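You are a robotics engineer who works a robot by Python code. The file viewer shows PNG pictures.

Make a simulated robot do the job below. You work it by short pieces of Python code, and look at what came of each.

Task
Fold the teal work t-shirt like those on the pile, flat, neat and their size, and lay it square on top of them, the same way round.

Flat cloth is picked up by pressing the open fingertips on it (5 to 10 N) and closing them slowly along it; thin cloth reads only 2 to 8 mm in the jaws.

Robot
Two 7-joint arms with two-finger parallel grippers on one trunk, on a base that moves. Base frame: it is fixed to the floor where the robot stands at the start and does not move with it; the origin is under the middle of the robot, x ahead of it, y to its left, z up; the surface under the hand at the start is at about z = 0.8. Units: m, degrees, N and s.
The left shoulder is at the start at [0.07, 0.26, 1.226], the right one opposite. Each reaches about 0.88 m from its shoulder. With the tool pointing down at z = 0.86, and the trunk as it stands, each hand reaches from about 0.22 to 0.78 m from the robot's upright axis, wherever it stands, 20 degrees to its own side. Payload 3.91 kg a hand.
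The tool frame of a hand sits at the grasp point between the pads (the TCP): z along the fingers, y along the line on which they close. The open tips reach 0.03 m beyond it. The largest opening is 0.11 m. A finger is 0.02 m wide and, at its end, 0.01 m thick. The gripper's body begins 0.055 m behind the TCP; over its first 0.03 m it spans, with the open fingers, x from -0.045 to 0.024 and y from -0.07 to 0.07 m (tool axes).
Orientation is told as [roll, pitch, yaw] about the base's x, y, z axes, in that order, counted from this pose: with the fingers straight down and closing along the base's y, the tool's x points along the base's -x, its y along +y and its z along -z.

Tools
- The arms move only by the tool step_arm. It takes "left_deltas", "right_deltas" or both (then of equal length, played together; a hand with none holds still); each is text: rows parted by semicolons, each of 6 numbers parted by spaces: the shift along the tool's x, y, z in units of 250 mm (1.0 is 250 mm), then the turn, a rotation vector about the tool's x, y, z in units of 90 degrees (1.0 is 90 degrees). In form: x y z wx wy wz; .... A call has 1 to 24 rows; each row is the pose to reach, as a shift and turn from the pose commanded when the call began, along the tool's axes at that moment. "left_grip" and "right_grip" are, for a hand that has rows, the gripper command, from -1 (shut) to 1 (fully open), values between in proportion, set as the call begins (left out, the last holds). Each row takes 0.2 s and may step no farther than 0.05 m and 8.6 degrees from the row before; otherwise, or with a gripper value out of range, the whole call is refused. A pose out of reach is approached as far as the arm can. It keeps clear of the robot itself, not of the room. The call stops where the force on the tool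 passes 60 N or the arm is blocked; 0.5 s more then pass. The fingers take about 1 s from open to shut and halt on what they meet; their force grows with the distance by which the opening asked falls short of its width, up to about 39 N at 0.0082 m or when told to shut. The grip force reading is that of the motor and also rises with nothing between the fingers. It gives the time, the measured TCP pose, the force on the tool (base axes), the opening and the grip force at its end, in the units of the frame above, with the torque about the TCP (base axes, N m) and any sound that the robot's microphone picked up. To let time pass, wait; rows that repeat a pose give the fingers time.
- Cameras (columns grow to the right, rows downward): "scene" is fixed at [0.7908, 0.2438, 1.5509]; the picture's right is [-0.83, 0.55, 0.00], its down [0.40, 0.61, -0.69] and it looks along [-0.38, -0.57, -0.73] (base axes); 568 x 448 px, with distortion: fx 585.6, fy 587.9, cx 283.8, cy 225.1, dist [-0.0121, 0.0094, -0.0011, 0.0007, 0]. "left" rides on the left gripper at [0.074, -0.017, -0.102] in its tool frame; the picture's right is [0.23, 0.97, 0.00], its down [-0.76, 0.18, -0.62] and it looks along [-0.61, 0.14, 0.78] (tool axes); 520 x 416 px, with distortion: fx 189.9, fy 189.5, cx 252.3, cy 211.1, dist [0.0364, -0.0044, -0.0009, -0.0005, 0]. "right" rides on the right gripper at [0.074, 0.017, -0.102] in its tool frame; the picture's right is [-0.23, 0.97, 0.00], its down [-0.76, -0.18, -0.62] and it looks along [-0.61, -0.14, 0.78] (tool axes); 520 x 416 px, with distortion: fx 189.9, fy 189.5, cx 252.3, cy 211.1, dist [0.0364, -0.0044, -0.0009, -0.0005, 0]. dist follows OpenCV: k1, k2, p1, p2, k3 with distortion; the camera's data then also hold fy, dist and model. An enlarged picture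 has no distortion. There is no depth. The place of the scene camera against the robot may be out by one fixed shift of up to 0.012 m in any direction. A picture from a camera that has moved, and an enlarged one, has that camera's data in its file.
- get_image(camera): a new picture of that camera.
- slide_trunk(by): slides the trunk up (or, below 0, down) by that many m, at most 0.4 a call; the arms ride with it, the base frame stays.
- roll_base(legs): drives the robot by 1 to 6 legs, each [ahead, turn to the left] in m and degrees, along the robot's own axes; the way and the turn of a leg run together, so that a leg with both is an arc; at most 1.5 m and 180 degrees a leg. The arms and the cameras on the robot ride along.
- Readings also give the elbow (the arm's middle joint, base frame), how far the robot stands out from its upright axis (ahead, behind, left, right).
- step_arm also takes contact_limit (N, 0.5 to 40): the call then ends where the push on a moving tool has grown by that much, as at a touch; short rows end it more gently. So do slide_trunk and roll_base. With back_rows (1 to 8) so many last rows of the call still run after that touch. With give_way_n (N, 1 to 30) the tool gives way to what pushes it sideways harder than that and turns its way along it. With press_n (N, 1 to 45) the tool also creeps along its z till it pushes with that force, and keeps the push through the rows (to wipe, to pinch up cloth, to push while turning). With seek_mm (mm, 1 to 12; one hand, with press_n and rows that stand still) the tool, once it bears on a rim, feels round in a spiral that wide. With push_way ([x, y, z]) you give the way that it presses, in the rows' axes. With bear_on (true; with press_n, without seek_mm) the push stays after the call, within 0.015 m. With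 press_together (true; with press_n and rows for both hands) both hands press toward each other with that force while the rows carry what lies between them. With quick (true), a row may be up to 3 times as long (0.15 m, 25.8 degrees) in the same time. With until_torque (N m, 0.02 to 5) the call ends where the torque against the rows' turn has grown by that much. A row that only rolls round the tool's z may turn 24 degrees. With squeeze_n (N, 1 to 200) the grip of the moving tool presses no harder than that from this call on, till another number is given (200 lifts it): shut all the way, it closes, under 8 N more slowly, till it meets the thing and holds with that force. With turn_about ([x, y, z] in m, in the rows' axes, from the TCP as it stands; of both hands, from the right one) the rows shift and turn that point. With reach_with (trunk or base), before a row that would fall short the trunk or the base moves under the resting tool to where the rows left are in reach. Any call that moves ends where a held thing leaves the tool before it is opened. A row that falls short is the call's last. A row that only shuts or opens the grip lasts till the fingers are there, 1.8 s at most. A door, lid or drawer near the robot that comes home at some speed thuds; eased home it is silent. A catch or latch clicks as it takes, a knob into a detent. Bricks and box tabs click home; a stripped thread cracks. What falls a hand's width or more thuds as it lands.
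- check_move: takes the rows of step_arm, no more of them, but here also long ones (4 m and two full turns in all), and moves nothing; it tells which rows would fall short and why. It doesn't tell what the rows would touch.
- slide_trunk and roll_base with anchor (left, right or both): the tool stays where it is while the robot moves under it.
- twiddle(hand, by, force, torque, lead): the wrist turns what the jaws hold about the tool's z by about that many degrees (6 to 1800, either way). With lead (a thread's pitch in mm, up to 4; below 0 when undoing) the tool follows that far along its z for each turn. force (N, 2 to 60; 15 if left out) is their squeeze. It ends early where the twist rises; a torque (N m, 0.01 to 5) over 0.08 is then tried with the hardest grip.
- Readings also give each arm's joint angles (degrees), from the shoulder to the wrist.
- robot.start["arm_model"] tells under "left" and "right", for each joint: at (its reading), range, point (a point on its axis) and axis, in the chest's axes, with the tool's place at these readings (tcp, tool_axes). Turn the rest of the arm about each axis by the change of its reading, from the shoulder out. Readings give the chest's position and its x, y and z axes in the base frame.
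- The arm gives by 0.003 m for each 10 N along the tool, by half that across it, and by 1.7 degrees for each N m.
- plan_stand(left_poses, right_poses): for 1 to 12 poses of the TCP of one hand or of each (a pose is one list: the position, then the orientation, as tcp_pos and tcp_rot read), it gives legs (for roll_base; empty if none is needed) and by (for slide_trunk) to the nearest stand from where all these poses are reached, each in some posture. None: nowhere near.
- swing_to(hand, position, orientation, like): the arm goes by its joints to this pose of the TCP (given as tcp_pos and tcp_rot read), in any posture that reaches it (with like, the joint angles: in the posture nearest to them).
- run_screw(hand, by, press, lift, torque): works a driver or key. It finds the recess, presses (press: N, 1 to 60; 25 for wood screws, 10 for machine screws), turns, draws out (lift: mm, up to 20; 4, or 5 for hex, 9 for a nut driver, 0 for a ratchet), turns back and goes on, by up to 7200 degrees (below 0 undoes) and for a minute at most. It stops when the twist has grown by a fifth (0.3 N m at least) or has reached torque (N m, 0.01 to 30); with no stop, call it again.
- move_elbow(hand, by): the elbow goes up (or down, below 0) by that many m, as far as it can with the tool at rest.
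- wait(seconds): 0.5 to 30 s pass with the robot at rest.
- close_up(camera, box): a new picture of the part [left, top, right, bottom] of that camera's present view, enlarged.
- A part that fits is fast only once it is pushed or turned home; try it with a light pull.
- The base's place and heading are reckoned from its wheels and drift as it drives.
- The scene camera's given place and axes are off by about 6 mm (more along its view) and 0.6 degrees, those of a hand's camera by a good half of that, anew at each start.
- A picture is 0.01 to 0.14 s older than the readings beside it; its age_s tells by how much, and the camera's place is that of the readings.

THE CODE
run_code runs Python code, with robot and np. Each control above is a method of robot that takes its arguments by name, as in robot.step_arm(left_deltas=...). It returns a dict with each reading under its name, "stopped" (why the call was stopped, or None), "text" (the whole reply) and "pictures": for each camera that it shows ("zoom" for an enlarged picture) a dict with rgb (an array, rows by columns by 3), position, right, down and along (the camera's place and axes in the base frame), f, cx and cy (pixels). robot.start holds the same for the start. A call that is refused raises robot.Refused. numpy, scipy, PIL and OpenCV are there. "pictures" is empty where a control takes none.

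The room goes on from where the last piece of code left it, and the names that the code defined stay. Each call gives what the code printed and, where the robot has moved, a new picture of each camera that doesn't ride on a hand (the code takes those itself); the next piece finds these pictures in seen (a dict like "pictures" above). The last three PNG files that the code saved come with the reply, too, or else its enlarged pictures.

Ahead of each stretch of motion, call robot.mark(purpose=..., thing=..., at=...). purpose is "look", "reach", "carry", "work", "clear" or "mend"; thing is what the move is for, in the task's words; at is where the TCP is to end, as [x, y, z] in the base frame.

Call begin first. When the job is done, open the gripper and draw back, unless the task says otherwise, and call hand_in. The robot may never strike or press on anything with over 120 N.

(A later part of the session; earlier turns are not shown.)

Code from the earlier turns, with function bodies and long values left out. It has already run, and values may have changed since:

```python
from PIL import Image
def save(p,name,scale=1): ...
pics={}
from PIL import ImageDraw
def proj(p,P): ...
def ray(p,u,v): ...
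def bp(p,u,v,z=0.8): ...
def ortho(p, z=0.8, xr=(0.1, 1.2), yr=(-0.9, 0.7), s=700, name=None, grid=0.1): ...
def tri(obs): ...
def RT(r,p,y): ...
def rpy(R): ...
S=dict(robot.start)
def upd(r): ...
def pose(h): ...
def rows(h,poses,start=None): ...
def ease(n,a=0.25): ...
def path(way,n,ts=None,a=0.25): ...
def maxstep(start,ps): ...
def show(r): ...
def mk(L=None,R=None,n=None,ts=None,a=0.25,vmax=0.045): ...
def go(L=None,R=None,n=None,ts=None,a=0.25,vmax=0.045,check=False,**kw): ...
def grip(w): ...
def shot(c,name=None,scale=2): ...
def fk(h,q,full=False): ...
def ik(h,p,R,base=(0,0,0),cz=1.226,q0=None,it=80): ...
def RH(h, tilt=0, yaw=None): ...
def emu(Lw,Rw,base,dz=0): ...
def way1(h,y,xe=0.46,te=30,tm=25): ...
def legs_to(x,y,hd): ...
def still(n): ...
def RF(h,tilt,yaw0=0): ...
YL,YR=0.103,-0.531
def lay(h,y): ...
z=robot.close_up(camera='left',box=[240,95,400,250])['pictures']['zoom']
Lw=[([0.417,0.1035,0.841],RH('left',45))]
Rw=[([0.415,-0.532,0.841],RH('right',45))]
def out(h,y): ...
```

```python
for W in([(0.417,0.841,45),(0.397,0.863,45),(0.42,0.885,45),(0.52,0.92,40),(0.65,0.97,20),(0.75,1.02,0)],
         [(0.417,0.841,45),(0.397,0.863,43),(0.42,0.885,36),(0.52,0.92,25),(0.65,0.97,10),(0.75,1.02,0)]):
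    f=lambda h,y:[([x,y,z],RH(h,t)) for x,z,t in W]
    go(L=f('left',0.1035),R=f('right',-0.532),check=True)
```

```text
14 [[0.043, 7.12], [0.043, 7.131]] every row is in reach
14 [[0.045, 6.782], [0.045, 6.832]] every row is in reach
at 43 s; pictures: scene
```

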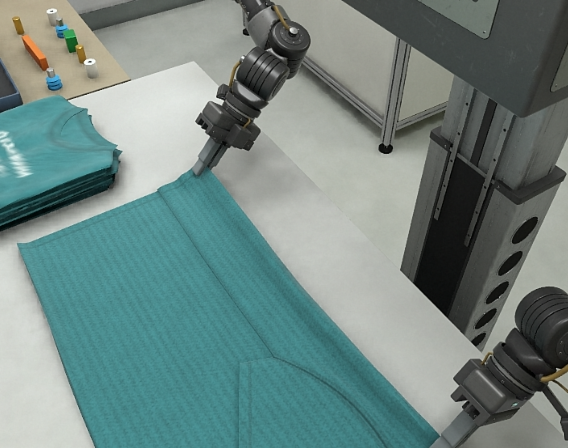

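```python
robot.mark(purpose='work',thing='teal work t-shirt',at=[0.415,-0.532,0.842])
r=go(L=[([0.417,0.1035,0.842],RH('left',45))],R=[([0.415,-0.532,0.842],RH('right',45))],n=4)
robot.mark(purpose='clear',thing='teal work t-shirt',at=[0.405,-0.532,0.882])
W=[(0.416,0.842,45)]*3+[(0.412,0.846,45),(0.403,0.855,45),(0.394,0.865,44),(0.395,0.875,42),(0.405,0.882,39)]
f=lambda h,y:[([x,y,z],RH(h,t)) for x,z,t in W]
d=dict(left_deltas=rows('left',f('left',0.1035)),right_deltas=rows('right',f('right',-0.532)))
print(robot.check_move(**d)['text'])
r=upd(robot.step_arm(**d,left_grip=grip(0.022),right_grip=grip(0.022))); show(r)
shot('left','left.png'); shot('right','right.png'); shot('scene')
ortho(pics['scene'],z=0.80,xr=(0.25,1.0),yr=(-0.7,0.25),s=1100,name='o_scene.png',grid=0.05)
```

```text
t 44.2 stopped None base [0.1559, -0.2134, -1.2] chest [0.1521, -0.2156, 1.3572] out [0.3, 0.28, 0.61, 0.61]
left [0.4175, 0.1031, 0.8425] [44.9, -0.3, -89.9] F [0.4, -0.8, -0.1] open 0.0042 g 23.2 q [-3.0, 53.6, -89.9, 121.0, 71.5, -38.7, -59.9] elb [0.221, 0.33, 1.108]
right [0.4145, -0.5318, 0.8425] [-45.2, 0.2, 90.0] F [0.4, 0.4, -0.7] open 0.0045 g 21.9 q [1.7, 52.6, -94.4, 120.7, 72.2, -39.8, -61.3] elb [0.216, -0.759, 1.103]
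["left joints allow a turn about the tool's z of: [110.0, -230.0]", "right joints allow a turn about the tool's z of: [230.0, -110.0]"]
every row is in reach
t 46.5 stopped None base [0.1559, -0.2134, -1.2] chest [0.1521, -0.2155, 1.3561] out [0.3, 0.28, 0.63, 0.62]
left [0.4045, 0.1037, 0.8822] [39.2, 0.0, -90.1] F [-0.4, -0.5, -0.2] open 0.0221 g 0.1 q [-13.2, 55.7, -76.1, 133.1, 69.0, -46.0, -70.6] elb [0.188, 0.34, 1.123]
right [0.4053, -0.5322, 0.8816] [-38.9, -0.2, 90.0] F [0.0, 0.1, -0.1] open 0.0226 g 0.0 q [-7.2, 55.4, -80.6, 132.8, 68.1, -48.4, -70.1] elb [0.186, -0.77, 1.117]
["left joints allow a turn about the tool's z of: [100.0, -240.0]", "right joints allow a turn about the tool's z of: [240.0, -100.0]"]
at 46 s; pictures: scene, left.png, right.png, o_scene.png
```

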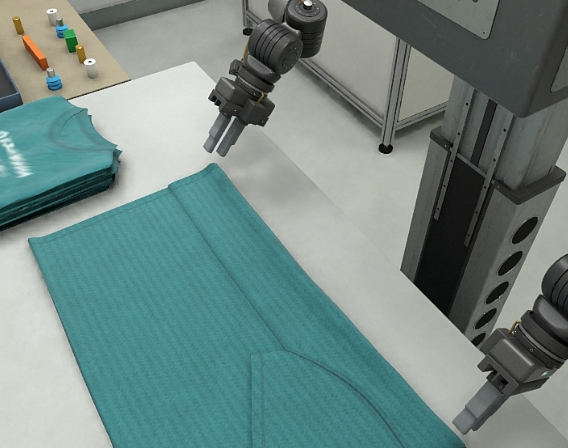

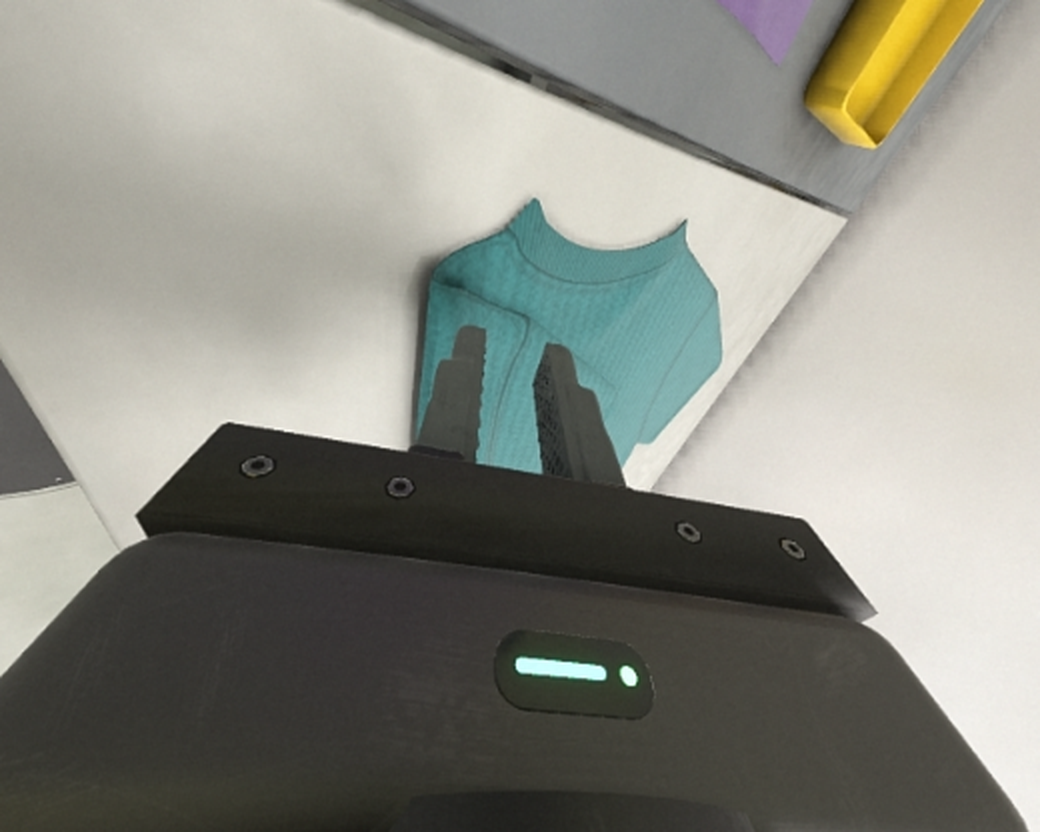

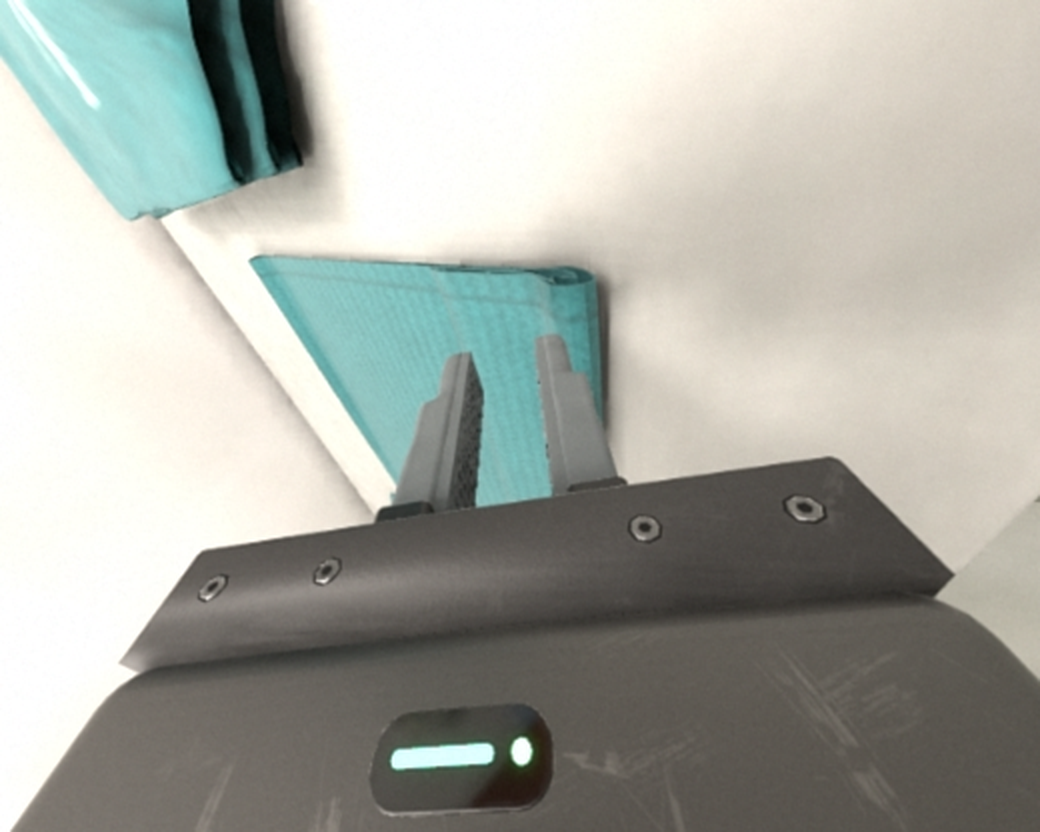

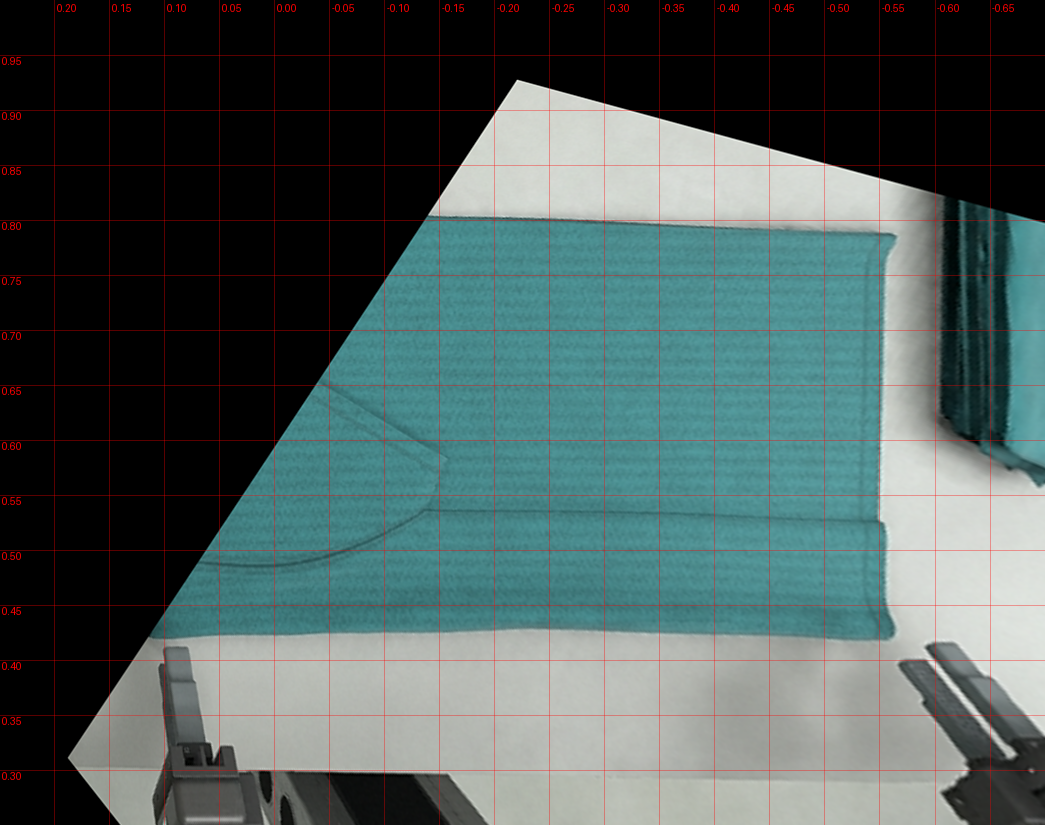

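```python
robot.mark(purpose='reach',thing='far side of the teal work t-shirt',at=[0.74,-0.52,1.06])
Lw=[([0.52,0.095,0.925],RH('left',27)),([0.66,0.06,1.0],RH('left',12)),([0.78,0.02,1.08],RH('left',0))]
Rw=[([0.51,-0.53,0.925],RH('right',27)),([0.63,-0.525,0.99],RH('right',12)),([0.74,-0.52,1.06],RH('right',0))]
go(L=Lw,R=Rw,check=True)
r=go(L=Lw,R=Rw,left_grip=grip(0.05),right_grip=grip(0.05))
shot('left','left.png'); shot('right'); shot('scene')
pics4=dict(pics)
ortho(pics['left'],z=0.803,xr=(0.35,1.0),yr=(-0.35,0.2),s=1500,name='o_left.png',grid=0.05)
ortho(pics['right'],z=0.803,xr=(0.35,1.0),yr=(-0.7,-0.15),s=1500,name='o_right.png',grid=0.05)
```

```text
13 [[0.044, 4.342], [0.038, 4.218]] every row is in reach
t 50.2 stopped None base [0.1558, -0.2134, -1.2] chest [0.1528, -0.215, 1.3575] out [0.68, 0.28, 0.46, 0.51]
left [0.7806, 0.0193, 1.0785] [-0.2, 0.1, -90.1] F [-0.1, 0.2, 0.1] open 0.0501 g 0.0 q [99.9, 21.4, -116.1, 71.7, -71.6, 15.7, 51.8] elb [0.59, 0.148, 1.406]
right [0.74, -0.5202, 1.0605] [0.1, 0.0, 90.0] F [-0.2, 0.2, 0.0] open 0.0506 g 0.1 q [98.7, 30.0, -115.0, 80.7, -70.8, 10.7, 49.6] elb [0.553, -0.649, 1.396]
["left joints allow a turn about the tool's z of: [240.0, -120.0]", "right joints allow a turn about the tool's z of: [120.0, -230.0]"]
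at 50 s; pictures: scene, left.png, o_left.png, o_right.png
```

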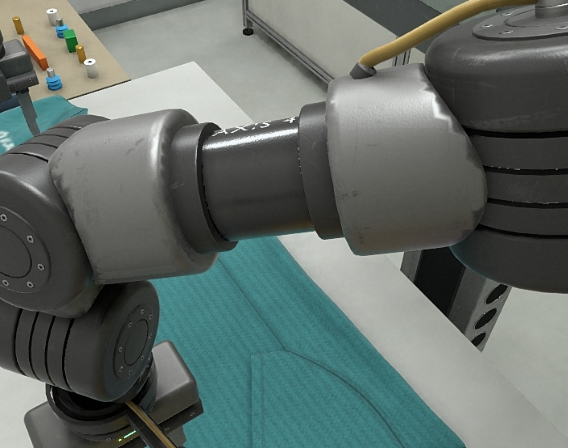

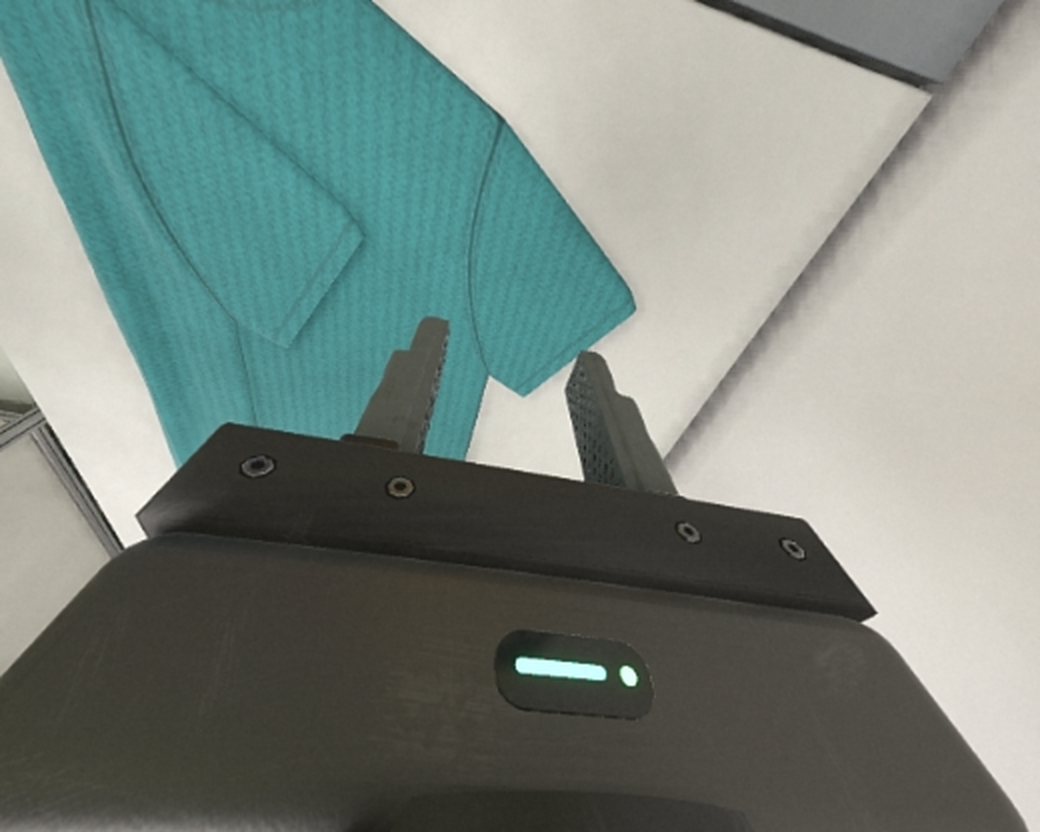

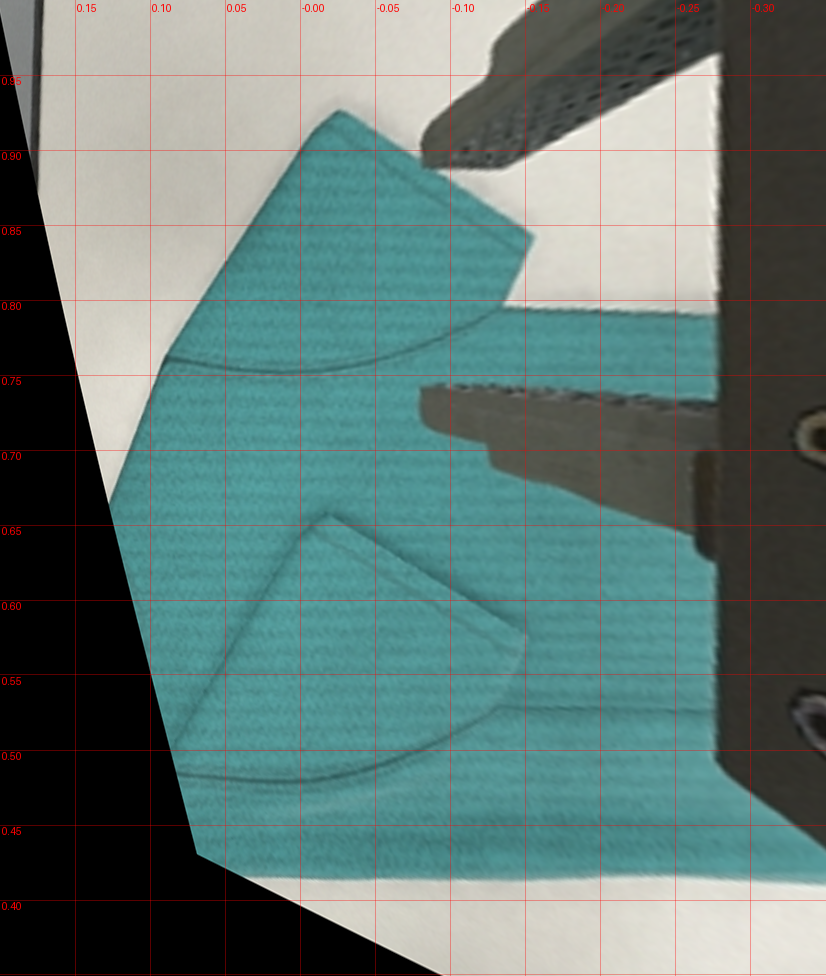

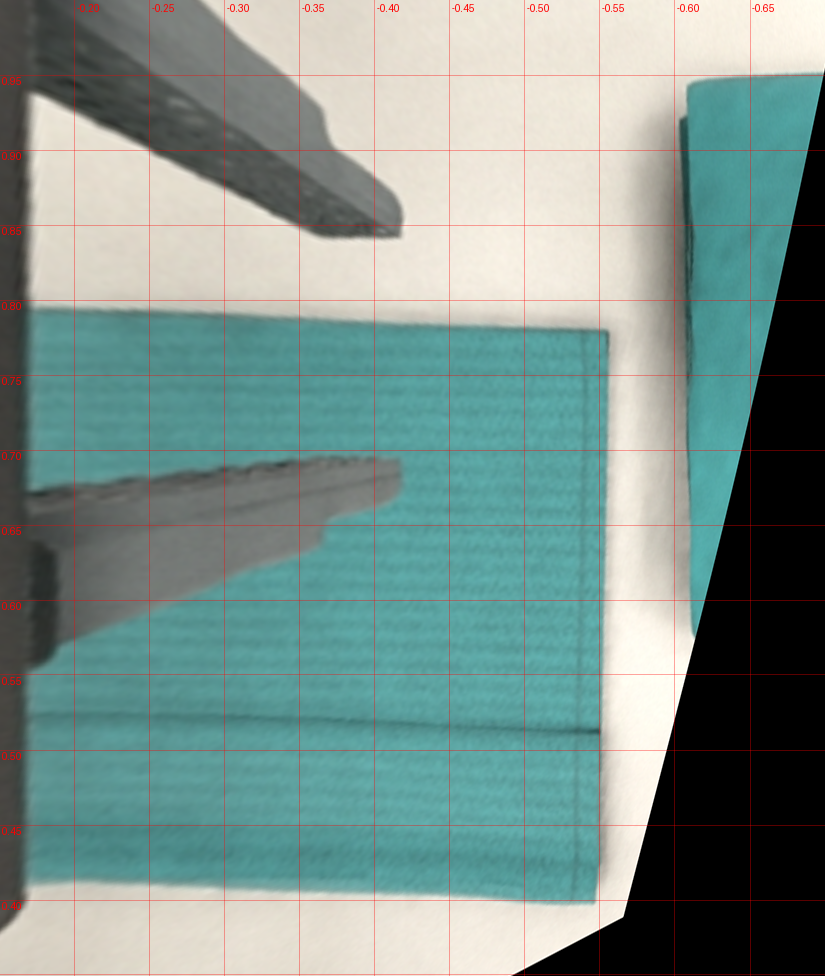

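```python
def arc(h,x0,x1,y,z0=0.833,z1=0.85,H=None,t1=45,m=9):
    H=0.85*abs(x0-x1)/2 if H is None else H
    W=[]
    for a in np.linspace(0,np.pi,m)[1:]:
        s=(1-np.cos(a))/2
        W.append(([x0+(x1-x0)*s,y,z0+(z1-z0)*s+H*np.sin(a)],RH(h,t1*np.clip((a/np.pi-0.3)/0.7,0,1))))
    return W
for bx,dz in((0.21,-0.10),(0.21,-0.08),(0.22,-0.08),(0.22,-0.06)):
    Lw=[([0.885,-0.035,0.9],RH('left')),([0.885,-0.035,0.826],RH('left'))]+arc('left',0.885,0.545,-0.035)+[([0.52,-0.035,0.875],RH('left',45))]
    Rw=[([0.764,-0.535,0.9],RH('right')),([0.764,-0.535,0.826],RH('right'))]+arc('right',0.764,0.64,-0.535)+[([0.615,-0.535,0.875],RH('right',45))]
    print(bx,dz,emu(Lw,Rw,(bx,-0.2145,-1.2),dz), ik('left',[0.885,-0.035,0.826],RH('left'),(bx-0.003,-0.216,-1.2),1.357+dz,q0=S['left_joint angles']))
```

```text
0.21 -0.1 left hand would fall short: row 8, 9, 10, 11 (row 8: joint 3, 4 at its end (1 is at the shoulder); short by 0.017 m and 2.0 degrees; another posture of the arm reaches the last pose; with reach_with the robot looks for a place from which the rows are in reach) (array([  79.0274005 ,   -3.03592349, -133.76416903,   22.53795726,
        -58.83819876,   33.19642837,   40.69411139]), np.float64(6.657368408670543e-05))
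0.21 -0.08 left hand would fall short: row 8, 9, 10, 11 (row 8: joint 3, 4 at its end (1 is at the shoulder); short by 0.006 m and 1.0 degrees; another posture of the arm reaches the last pose; with reach_with the robot looks for a place from which the rows are in reach) (array([  75.8346427 ,   -5.38642303, -141.57495723,   17.46705641,
        -53.67103441,   39.61339685,   44.35032474]), np.float64(0.00019917901798798197))
0.22 -0.08 left hand would fall short: row 8, 9, 10, 11 (row 8: joint 3, 4 at its end (1 is at the shoulder); short by 0.016 m and 2.0 degrees; another posture of the arm reaches the last pose; with reach_with the robot looks for a place from which the rows are in reach) (array([  77.80028824,   -1.24427207, -130.14311494,   26.03526123,
        -58.20086625,   28.04075783,   41.10162004]), np.float64(0.0001401041881589737))
0.22 -0.06 left hand would fall short: row 9, 10, 11 (row 9: joint 3, 4 at its end (1 is at the shoulder); short by 0.058 m and 8.0 degrees; another posture of the arm reaches the last pose; with reach_with the robot looks for a place from which the rows are in reach) (array([  74.17518947,   -4.56464652, -137.80046439,   18.44274636,
        -54.12982178,   35.17620666,   42.93299032]), np.float64(0.000155178971419291))
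at 50 s; pictures: scene
```

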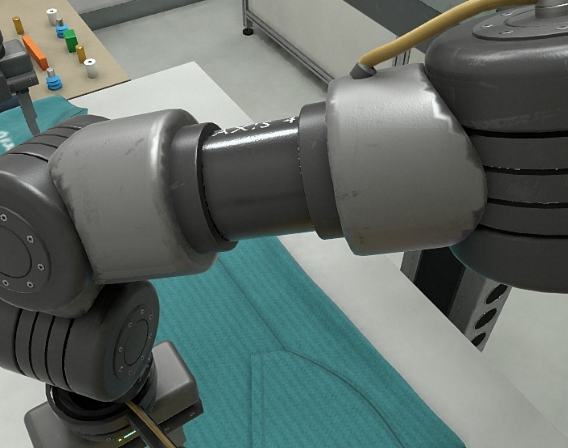

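```python
print(emu([([0.69,-0.035,0.98],RH('left',10))]+arc('left',0.885,0.545,-0.035)[4:]+[([0.52,-0.035,0.875],RH('left',45))],[([0.675,-0.535,0.885],RH('right',10))]+arc('right',0.764,0.64,-0.535)[4:]+[([0.615,-0.535,0.875],RH('right',45))],(0.14,-0.2145,-1.2),-0.09))
robot.mark(purpose='reach',thing='far side of the teal work t-shirt',at=[0.885,-0.035,0.84])
r=upd(robot.roll_base(legs=[[0.06,0]])); show(r)
r=upd(robot.slide_trunk(by=-0.09)); show(r)
Lw=[([0.88,-0.03,0.89],RH('left')),([0.885,-0.035,0.85],RH('left'))]
Rw=[([0.768,-0.534,0.89],RH('right')),([0.764,-0.536,0.85],RH('right'))]
go(L=Lw,R=Rw,check=True)
r=go(L=Lw,R=Rw,n=7,right_grip=grip(0.046))
shot('left','left.png'); shot('right','right.png')
```

```text
left hand would fall short: row 5, 6 (row 5: joint 3, 5 at its end (1 is at the shoulder); short by 0.054 m and 8.0 degrees; another posture of the arm reaches the last pose; with reach_with the robot looks for a place from which the rows are in reach)
t 51.9 stopped None base [0.2096, -0.218, -1.3] chest [0.2209, -0.2171, 1.3573] out [0.69, 0.28, 0.46, 0.51]
left [0.8472, 0.017, 1.0736] [-0.6, 0.1, -90.1] F [1.1, -0.6, -0.6] open 0.0501 g 0.1 q [99.8, 21.3, -116.1, 71.5, -71.5, 15.8, 51.7] elb [0.65, 0.146, 1.406]
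right [0.8063, -0.5221, 1.0551] [0.5, -0.1, 90.0] F [1.0, 0.6, -0.4] open 0.0506 g 0.1 q [98.5, 29.9, -115.0, 80.4, -70.8, 10.8, 49.5] elb [0.613, -0.65, 1.395]
t 53.6 stopped None base [0.2094, -0.218, -1.3] chest [0.2114, -0.2166, 1.2679] out [0.68, 0.28, 0.46, 0.51]
left [0.8399, 0.0176, 0.9891] [-0.1, 0.1, -90.1] F [0.3, -0.1, -0.3] open 0.0501 g 0.1 q [99.7, 21.5, -115.7, 71.4, -71.9, 15.5, 51.5] elb [0.649, 0.146, 1.316]
right [0.7992, -0.5212, 0.9702] [0.0, 0.0, 90.0] F [-0.2, 0.2, 0.0] open 0.0506 g 0.0 q [98.4, 29.9, -114.7, 80.5, -70.9, 10.6, 49.5] elb [0.613, -0.65, 1.305]
5 [[0.043, 0.061], [0.034, 0.0]] every row is in reach
t 55.4 stopped None base [0.2094, -0.218, -1.3] chest [0.212, -0.2167, 1.2682] out [0.73, 0.28, 0.33, 0.52]
left [0.8853, -0.0355, 0.8495] [-0.2, 0.1, -90.1] F [-0.4, -0.3, 0.2] open 0.0501 g 0.1 q [81.7, 0.6, -127.4, 30.6, -61.5, 26.5, 40.7] elb [0.659, 0.013, 1.195]
right [0.7642, -0.5361, 0.8492] [0.0, -0.1, 90.0] F [-0.2, 0.2, 0.0] open 0.0454 g 0.1 q [86.0, 32.4, -117.3, 81.1, -60.4, 1.1, 48.6] elb [0.605, -0.665, 1.2309]
["left joints allow a turn about the tool's z of: [230.0, -140.0]", "right joints allow a turn about the tool's z of: [130.0, -230.0]"]
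at 55 s; pictures: scene, left.png, right.png
```

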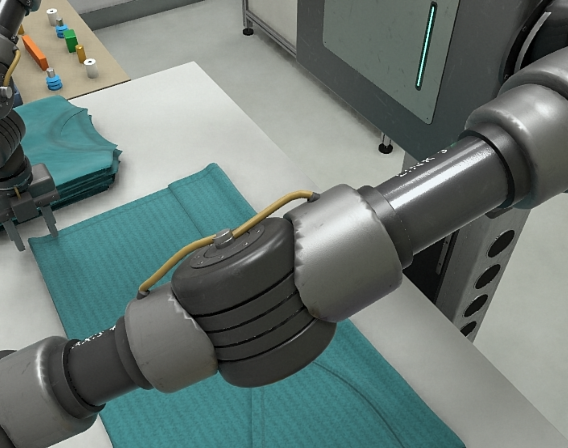

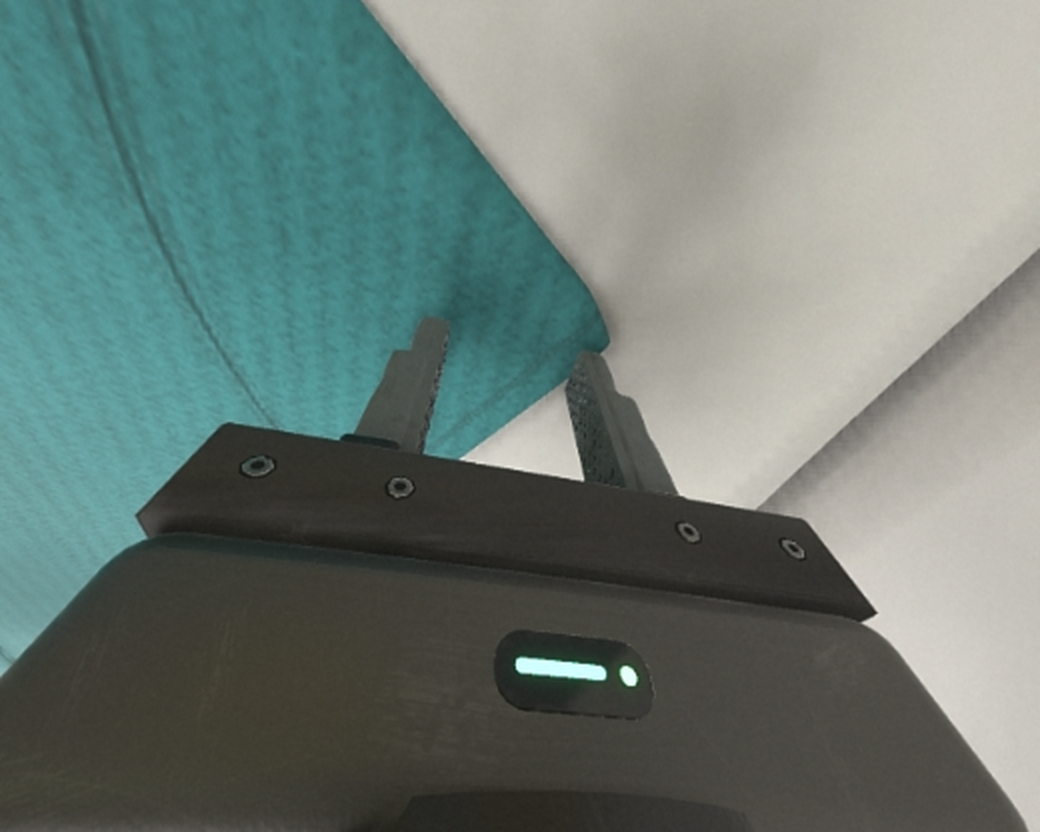

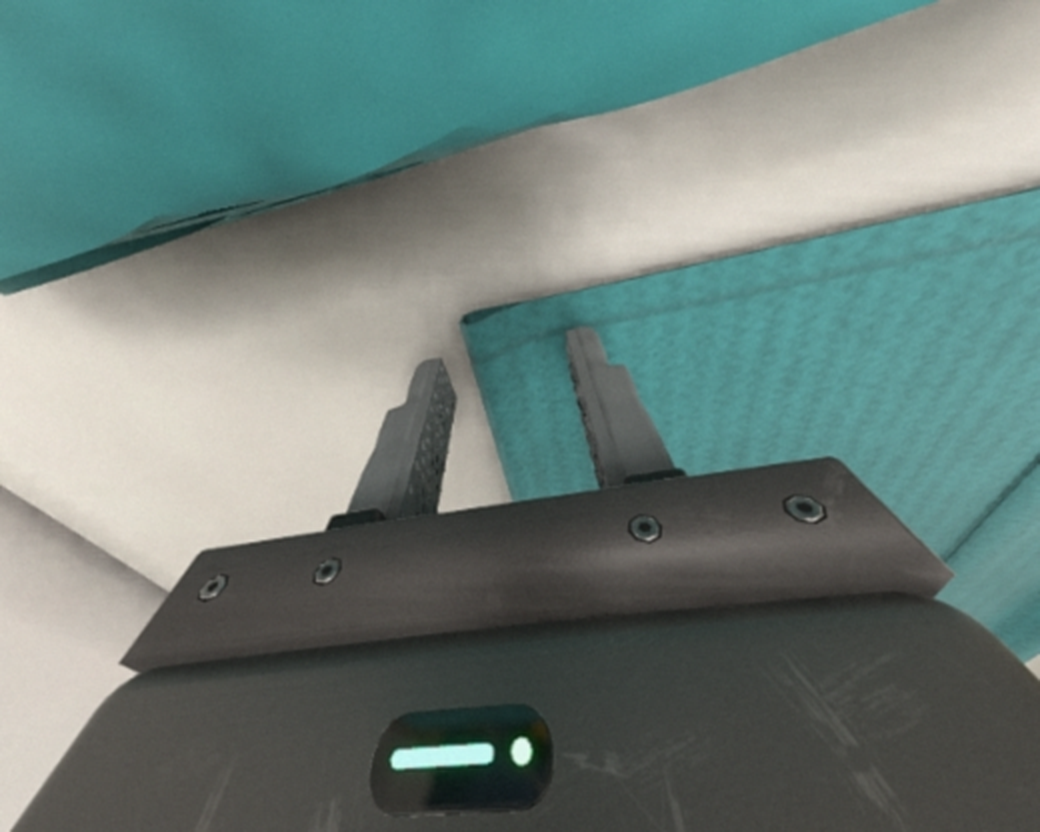

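```python
def foot(h,name,z=0.803,half=0.12,s=3000,c=None,w=None,R=None):
    p0,Rr=pose(h); p=p0 if c is None else np.array(c); R=Rr if R is None else R; w=S[h+'_opening'] if w is None else w
    xr=(p[0]-half,p[0]+half); yr=(p[1]-half,p[1]+half)
    ortho(pics[h],z=z,xr=xr,yr=yr,s=s,name=name,grid=0.02)
    I=Image.open(name); D=ImageDraw.Draw(I)
    for sg in(1,-1):
        pts=[p+R[:,0]*a+R[:,1]*sg*b+R[:,2]*0.03 for a,b in((.01,w/2),(-.01,w/2),(-.01,w/2+.01),(.01,w/2+.01),(.01,w/2))]
        D.line([((yr[1]-q[1])*s,(xr[1]-q[0])*s) for q in pts],fill=(255,255,0),width=2)
    I.save(name)
foot('left','fl.png'); foot('right','fr.png')
```

```text
at 55 s; pictures: fl.png, fr.png
```

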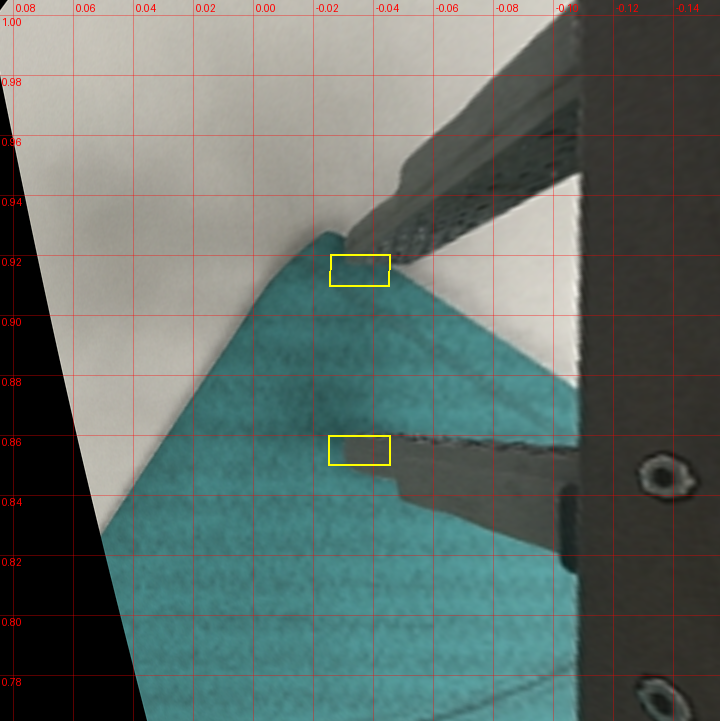

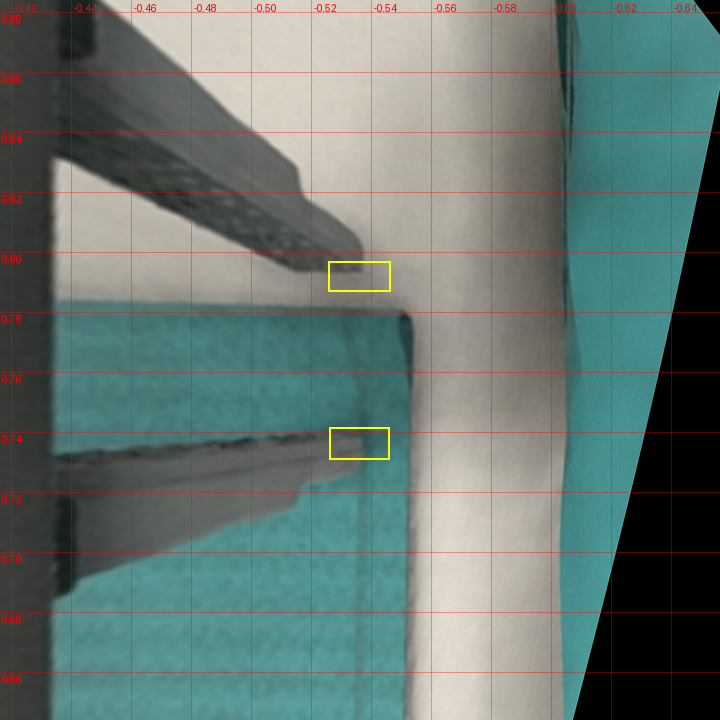

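```python
robot.mark(purpose='work',thing='far side of the teal work t-shirt',at=[0.885,-0.035,0.832])
dn='0 0 0.016 0 0 0; 0 0 0.032 0 0 0; '+'; '.join(['0 0 0.036 0 0 0']*4)
r=upd(robot.step_arm(left_deltas=dn,right_deltas=dn,press_n=8)); show(r)
if abs(r['left_force'][2])>5 and abs(r['right_force'][2])>5:
    r=upd(robot.step_arm(left_deltas=still(3),right_deltas=still(3),press_n=8,left_grip=-1,right_grip=-1,squeeze_n=7.5)); show(r)
shot('left','left.png'); shot('right','right.png')
```

```text
t 56.8 stopped None base [0.2094, -0.218, -1.3] chest [0.2102, -0.2168, 1.2683] out [0.73, 0.28, 0.33, 0.52]
left [0.8854, -0.0356, 0.8328] [0.1, 0.0, -90.1] F [0.4, -0.6, 8.0] open 0.0501 g 0.2 q [79.1, -1.7, -131.2, 25.3, -59.0, 30.0, 40.7] elb [0.654, -0.0, 1.177]
right [0.7633, -0.5365, 0.8321] [0.1, 0.0, 90.0] F [0.5, -0.8, 10.6] open 0.0454 g 0.1 q [83.9, 31.5, -117.5, 78.6, -59.1, 0.8, 47.3] elb [0.606, -0.66, 1.218]
["left joints allow a turn about the tool's z of: [230.0, -140.0]", "right joints allow a turn about the tool's z of: [140.0, -230.0]"]
t 61.0 stopped None base [0.2094, -0.218, -1.2] chest [0.21, -0.2165, 1.2682] out [0.73, 0.28, 0.33, 0.52]
left [0.8854, -0.0353, 0.8328] [-0.1, 0.1, -89.9] F [-0.3, 0.7, 8.0] open 0.0035 g 16.3 q [78.6, -2.5, -132.3, 23.3, -59.2, 31.5, 40.4] elb [0.652, -0.005, 1.174]
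right [0.7635, -0.5359, 0.8322] [0.2, 0.1, 90.1] F [-1.0, 0.3, 8.3] open 0.0051 g 5.6 q [83.8, 31.4, -117.3, 78.4, -59.3, 0.8, 47.1] elb [0.606, -0.659, 1.218]
["left joints allow a turn about the tool's z of: [230.0, -140.0]", "right joints allow a turn about the tool's z of: [140.0, -230.0]"]
at 61 s; pictures: scene, left.png, right.png
```

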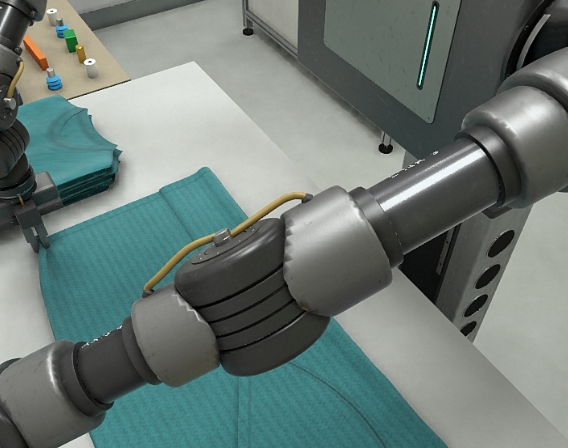

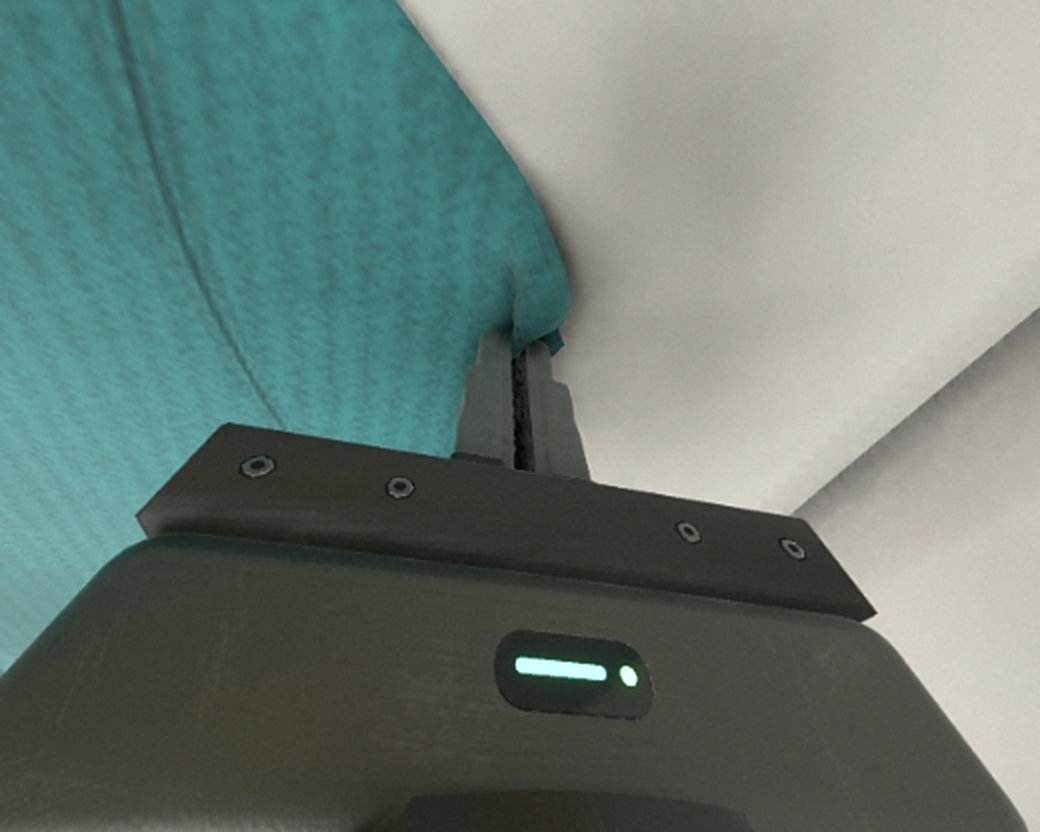

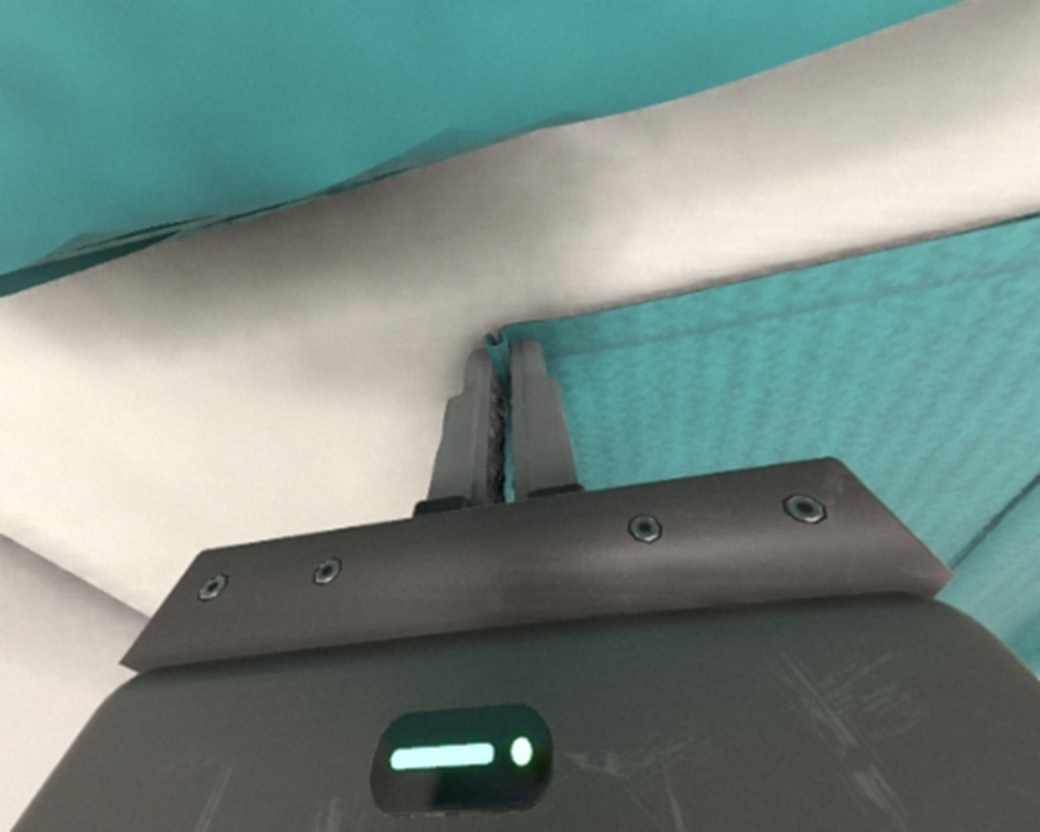

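```python
shot('scene')
a=ortho(pics4['scene'],z=0.80,xr=(0.35,0.9),yr=(-0.62,0.2),s=1300,name='oa.png',grid=0.05)
b=ortho(pics['scene'],z=0.80,xr=(0.35,0.9),yr=(-0.62,0.2),s=1300,name='ob.png',grid=0.05)
def teal(im):
    f=im.astype(float); return (f[...,1]-f[...,0]>22)&(f[...,2]-f[...,0]>18)
def edge_x(im,xr,yr,s,y):
    c=int((yr[1]-y)*s); m=teal(im)[:,c-3:c+4].mean(1)>0.5; i=np.where(m)[0]
    return (round(xr[1]-i.max()/s,4),round(xr[1]-i.min()/s,4)) if len(i) else None
for y in(0.08,0.0,-0.1,-0.4,-0.5,-0.53): print(y,edge_x(a,(0.35,0.9),(-0.62,0.2),1300,y),edge_x(b,(0.35,0.9),(-0.62,0.2),1300,y))
foot('left','fl.png',half=0.2,s=2000)
for t1 in(45,35,30):
  for bx in(0.14,0.12):
    print(t1,bx,emu([([0.69,-0.035,0.98],RH('left',15))]+arc('left',0.885,0.545,-0.035,t1=t1)[4:]+[([0.52,-0.035,0.875],RH('left',t1))],[([0.675,-0.535,0.885],RH('right',15))]+arc('right',0.764,0.64,-0.535)[4:]+[([0.615,-0.535,0.875],RH('right',45))],(bx,-0.218,-1.2),0)[:200])
```

```text
0.08 (np.float64(0.4208), np.float64(0.4746)) (np.float64(0.4415), np.float64(0.4746))
0.0 (np.float64(0.4231), np.float64(0.5954)) (np.float64(0.4423), np.float64(0.5954))
-0.1 (np.float64(0.4254), np.float64(0.7192)) (np.float64(0.4446), np.float64(0.7462))
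-0.4 None (np.float64(0.4423), np.float64(0.8077))
-0.5 None (np.float64(0.4385), np.float64(0.7885))
-0.53 None (np.float64(0.4369), np.float64(0.7769))
45 0.14 left hand would fall short: row 5, 6 (row 5: joint 3, 5 at its end (1 is at the shoulder); short by 0.057 m and 9.0 degrees; another posture of the arm reaches the last pose; with reach_with the robot
45 0.12 left hand would fall short: row 5, 6 (row 5: joint 3, 5 at its end (1 is at the shoulder); short by 0.038 m and 6.0 degrees; another posture of the arm reaches the last pose; with reach_with the robot
35 0.14 left hand would fall short: row 6 (row 6: joint 3, 5 at its end (1 is at the shoulder); short by 0.032 m and 0.0 degrees; another posture of the arm reaches the last pose; with reach_with the robot lo
35 0.12 left hand would fall short: row 6 (row 6: joint 3, 5 at its end (1 is at the shoulder); short by 0.008 m and 0.0 degrees; another posture of the arm reaches the last pose; with reach_with the robot lo
30 0.14 every row is in reach
30 0.12 every row is in reach
at 61 s; pictures: scene, oa.png, ob.png, fl.png
```

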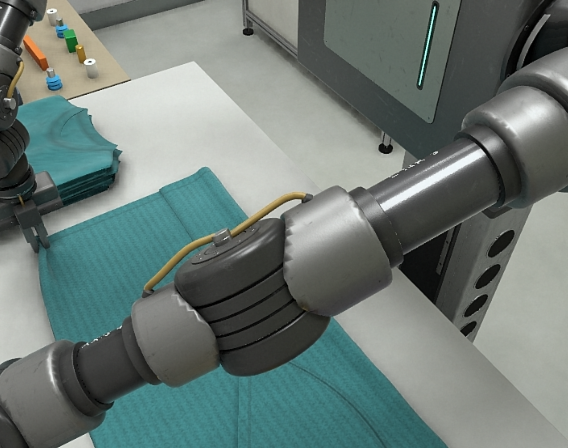

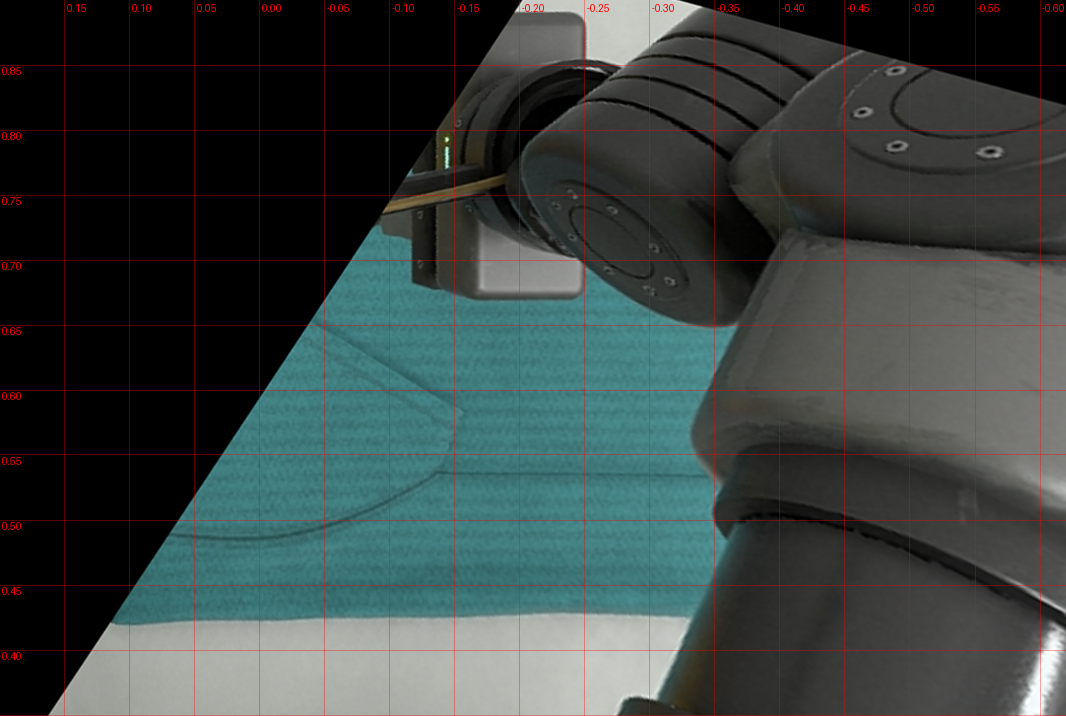

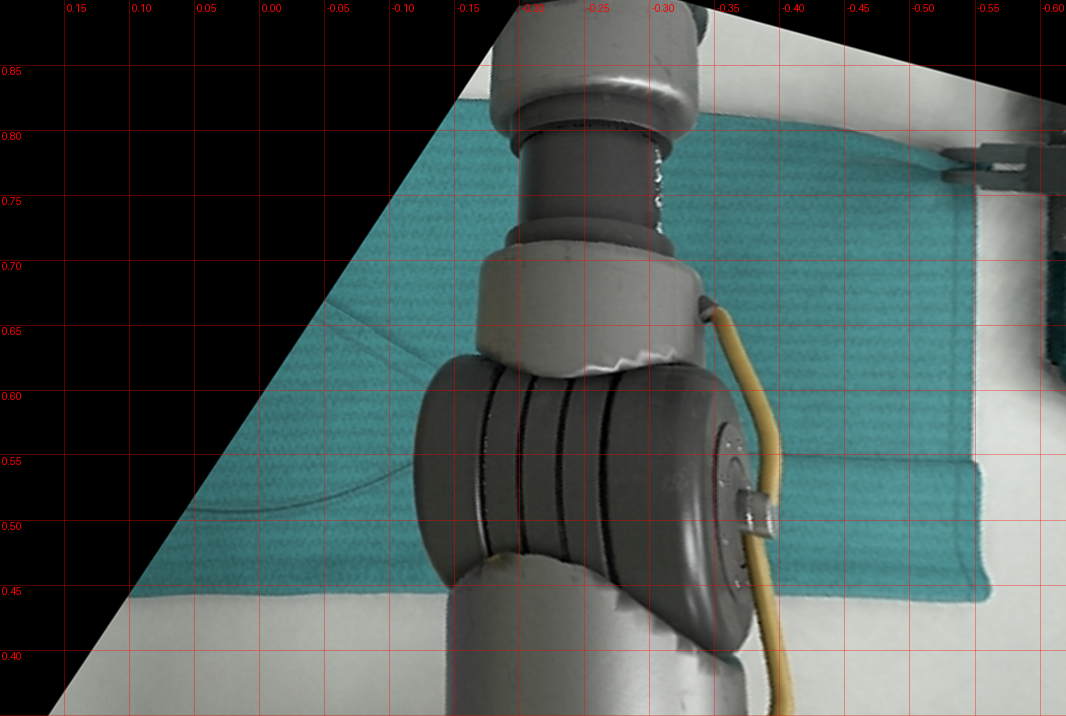

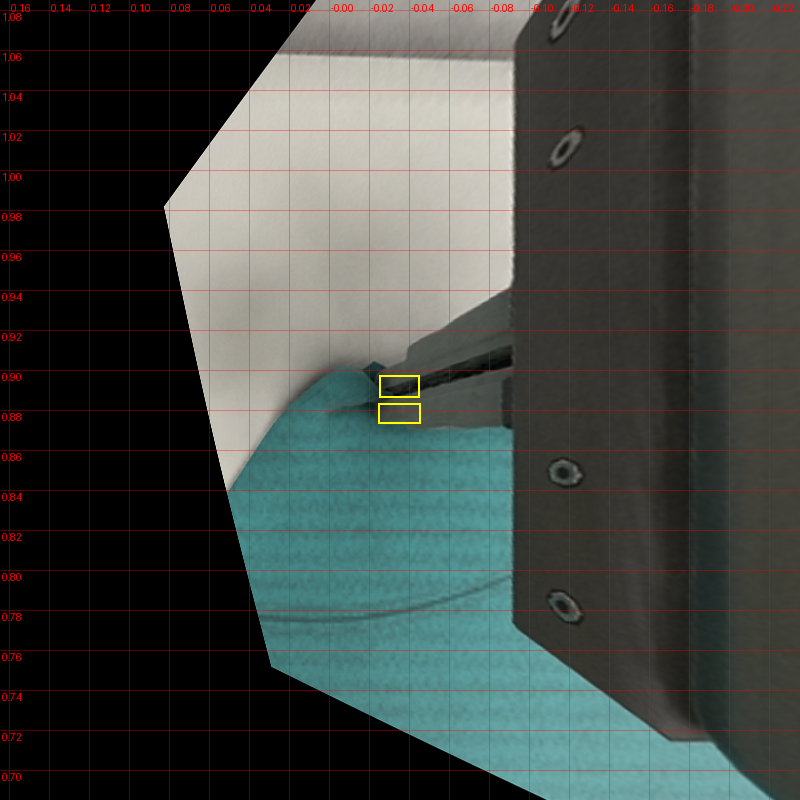

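```python
robot.mark(purpose='work',thing='fold the far side of the teal work t-shirt',at=[0.551,-0.026,0.852])
Lz=[(0.885,0.836),(0.884,0.842),(0.879,0.856),(0.868,0.88),(0.848,0.91),(0.82,0.938),(0.79,0.957),(0.768,0.966),(0.757,0.969)]
Rz=[(0.7635,0.835),(0.763,0.838),(0.761,0.843),(0.758,0.849),(0.754,0.855),(0.750,0.860),(0.746,0.864),(0.743,0.867),(0.741,0.868)]
n=len(Lz)
Lp=[([x,-0.0353+0.004*i/(n-1),z+0.003],RH('left',8*(i/(n-1))**2)) for i,(x,z) in enumerate(Lz)]
Rp=[([x,-0.536+0.001*i/(n-1),z+0.003],RH('right',8*(i/(n-1))**2)) for i,(x,z) in enumerate(Rz)]
d=dict(left_deltas=rows('left',Lp),right_deltas=rows('right',Rp))
print(robot.check_move(**d)['text'])
r=upd(robot.step_arm(**d,left_grip=-1,right_grip=-1,squeeze_n=25)); show(r)
if r['stopped'] is None and min(r['left_opening'],r['right_opening'])>0.0015:
    r=upd(robot.roll_base(legs=[[-0.07,0]])); show(r)
shot('left','left.png'); shot('right','right.png')
```

```text
every row is in reach
t 63.3 stopped None base [0.2094, -0.218, -1.2] chest [0.2119, -0.2168, 1.2651] out [0.59, 0.28, 0.48, 0.56]
left [0.7567, -0.0312, 0.9682] [8.0, -0.3, -90.1] F [0.1, -0.4, -0.2] open 0.0034 g 24.4 q [97.5, 26.9, -109.5, 102.7, -70.6, -4.7, 76.2] elb [0.64, 0.179, 1.301]
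right [0.7415, -0.5359, 0.8679] [-8.0, -0.3, 90.0] F [0.0, 0.2, -0.3] open 0.0034 g 24.6 q [87.7, 39.5, -115.4, 96.8, -58.5, -11.2, 54.6] elb [0.58, -0.704, 1.239]
["left joints allow a turn about the tool's z of: [260.0, -100.0]", "right joints allow a turn about the tool's z of: [120.0, -230.0]"]
t 65.0 stopped None base [0.1457, -0.2128, -1.2] chest [0.1445, -0.2153, 1.265] out [0.59, 0.28, 0.48, 0.56]
left [0.6886, -0.0297, 0.9669] [7.8, -0.3, -90.2] F [0.3, -0.4, 0.0] open 0.0034 g 23.5 q [97.5, 26.9, -109.6, 102.6, -70.6, -4.6, 76.2] elb [0.57, 0.181, 1.301]
right [0.6731, -0.5343, 0.8663] [-7.8, -0.3, 90.0] F [0.5, 0.4, -0.3] open 0.0034 g 23.8 q [87.6, 39.5, -115.4, 96.7, -58.5, -11.2, 54.6] elb [0.51, -0.702, 1.239]
at 66 s; pictures: scene, left.png, right.png
```

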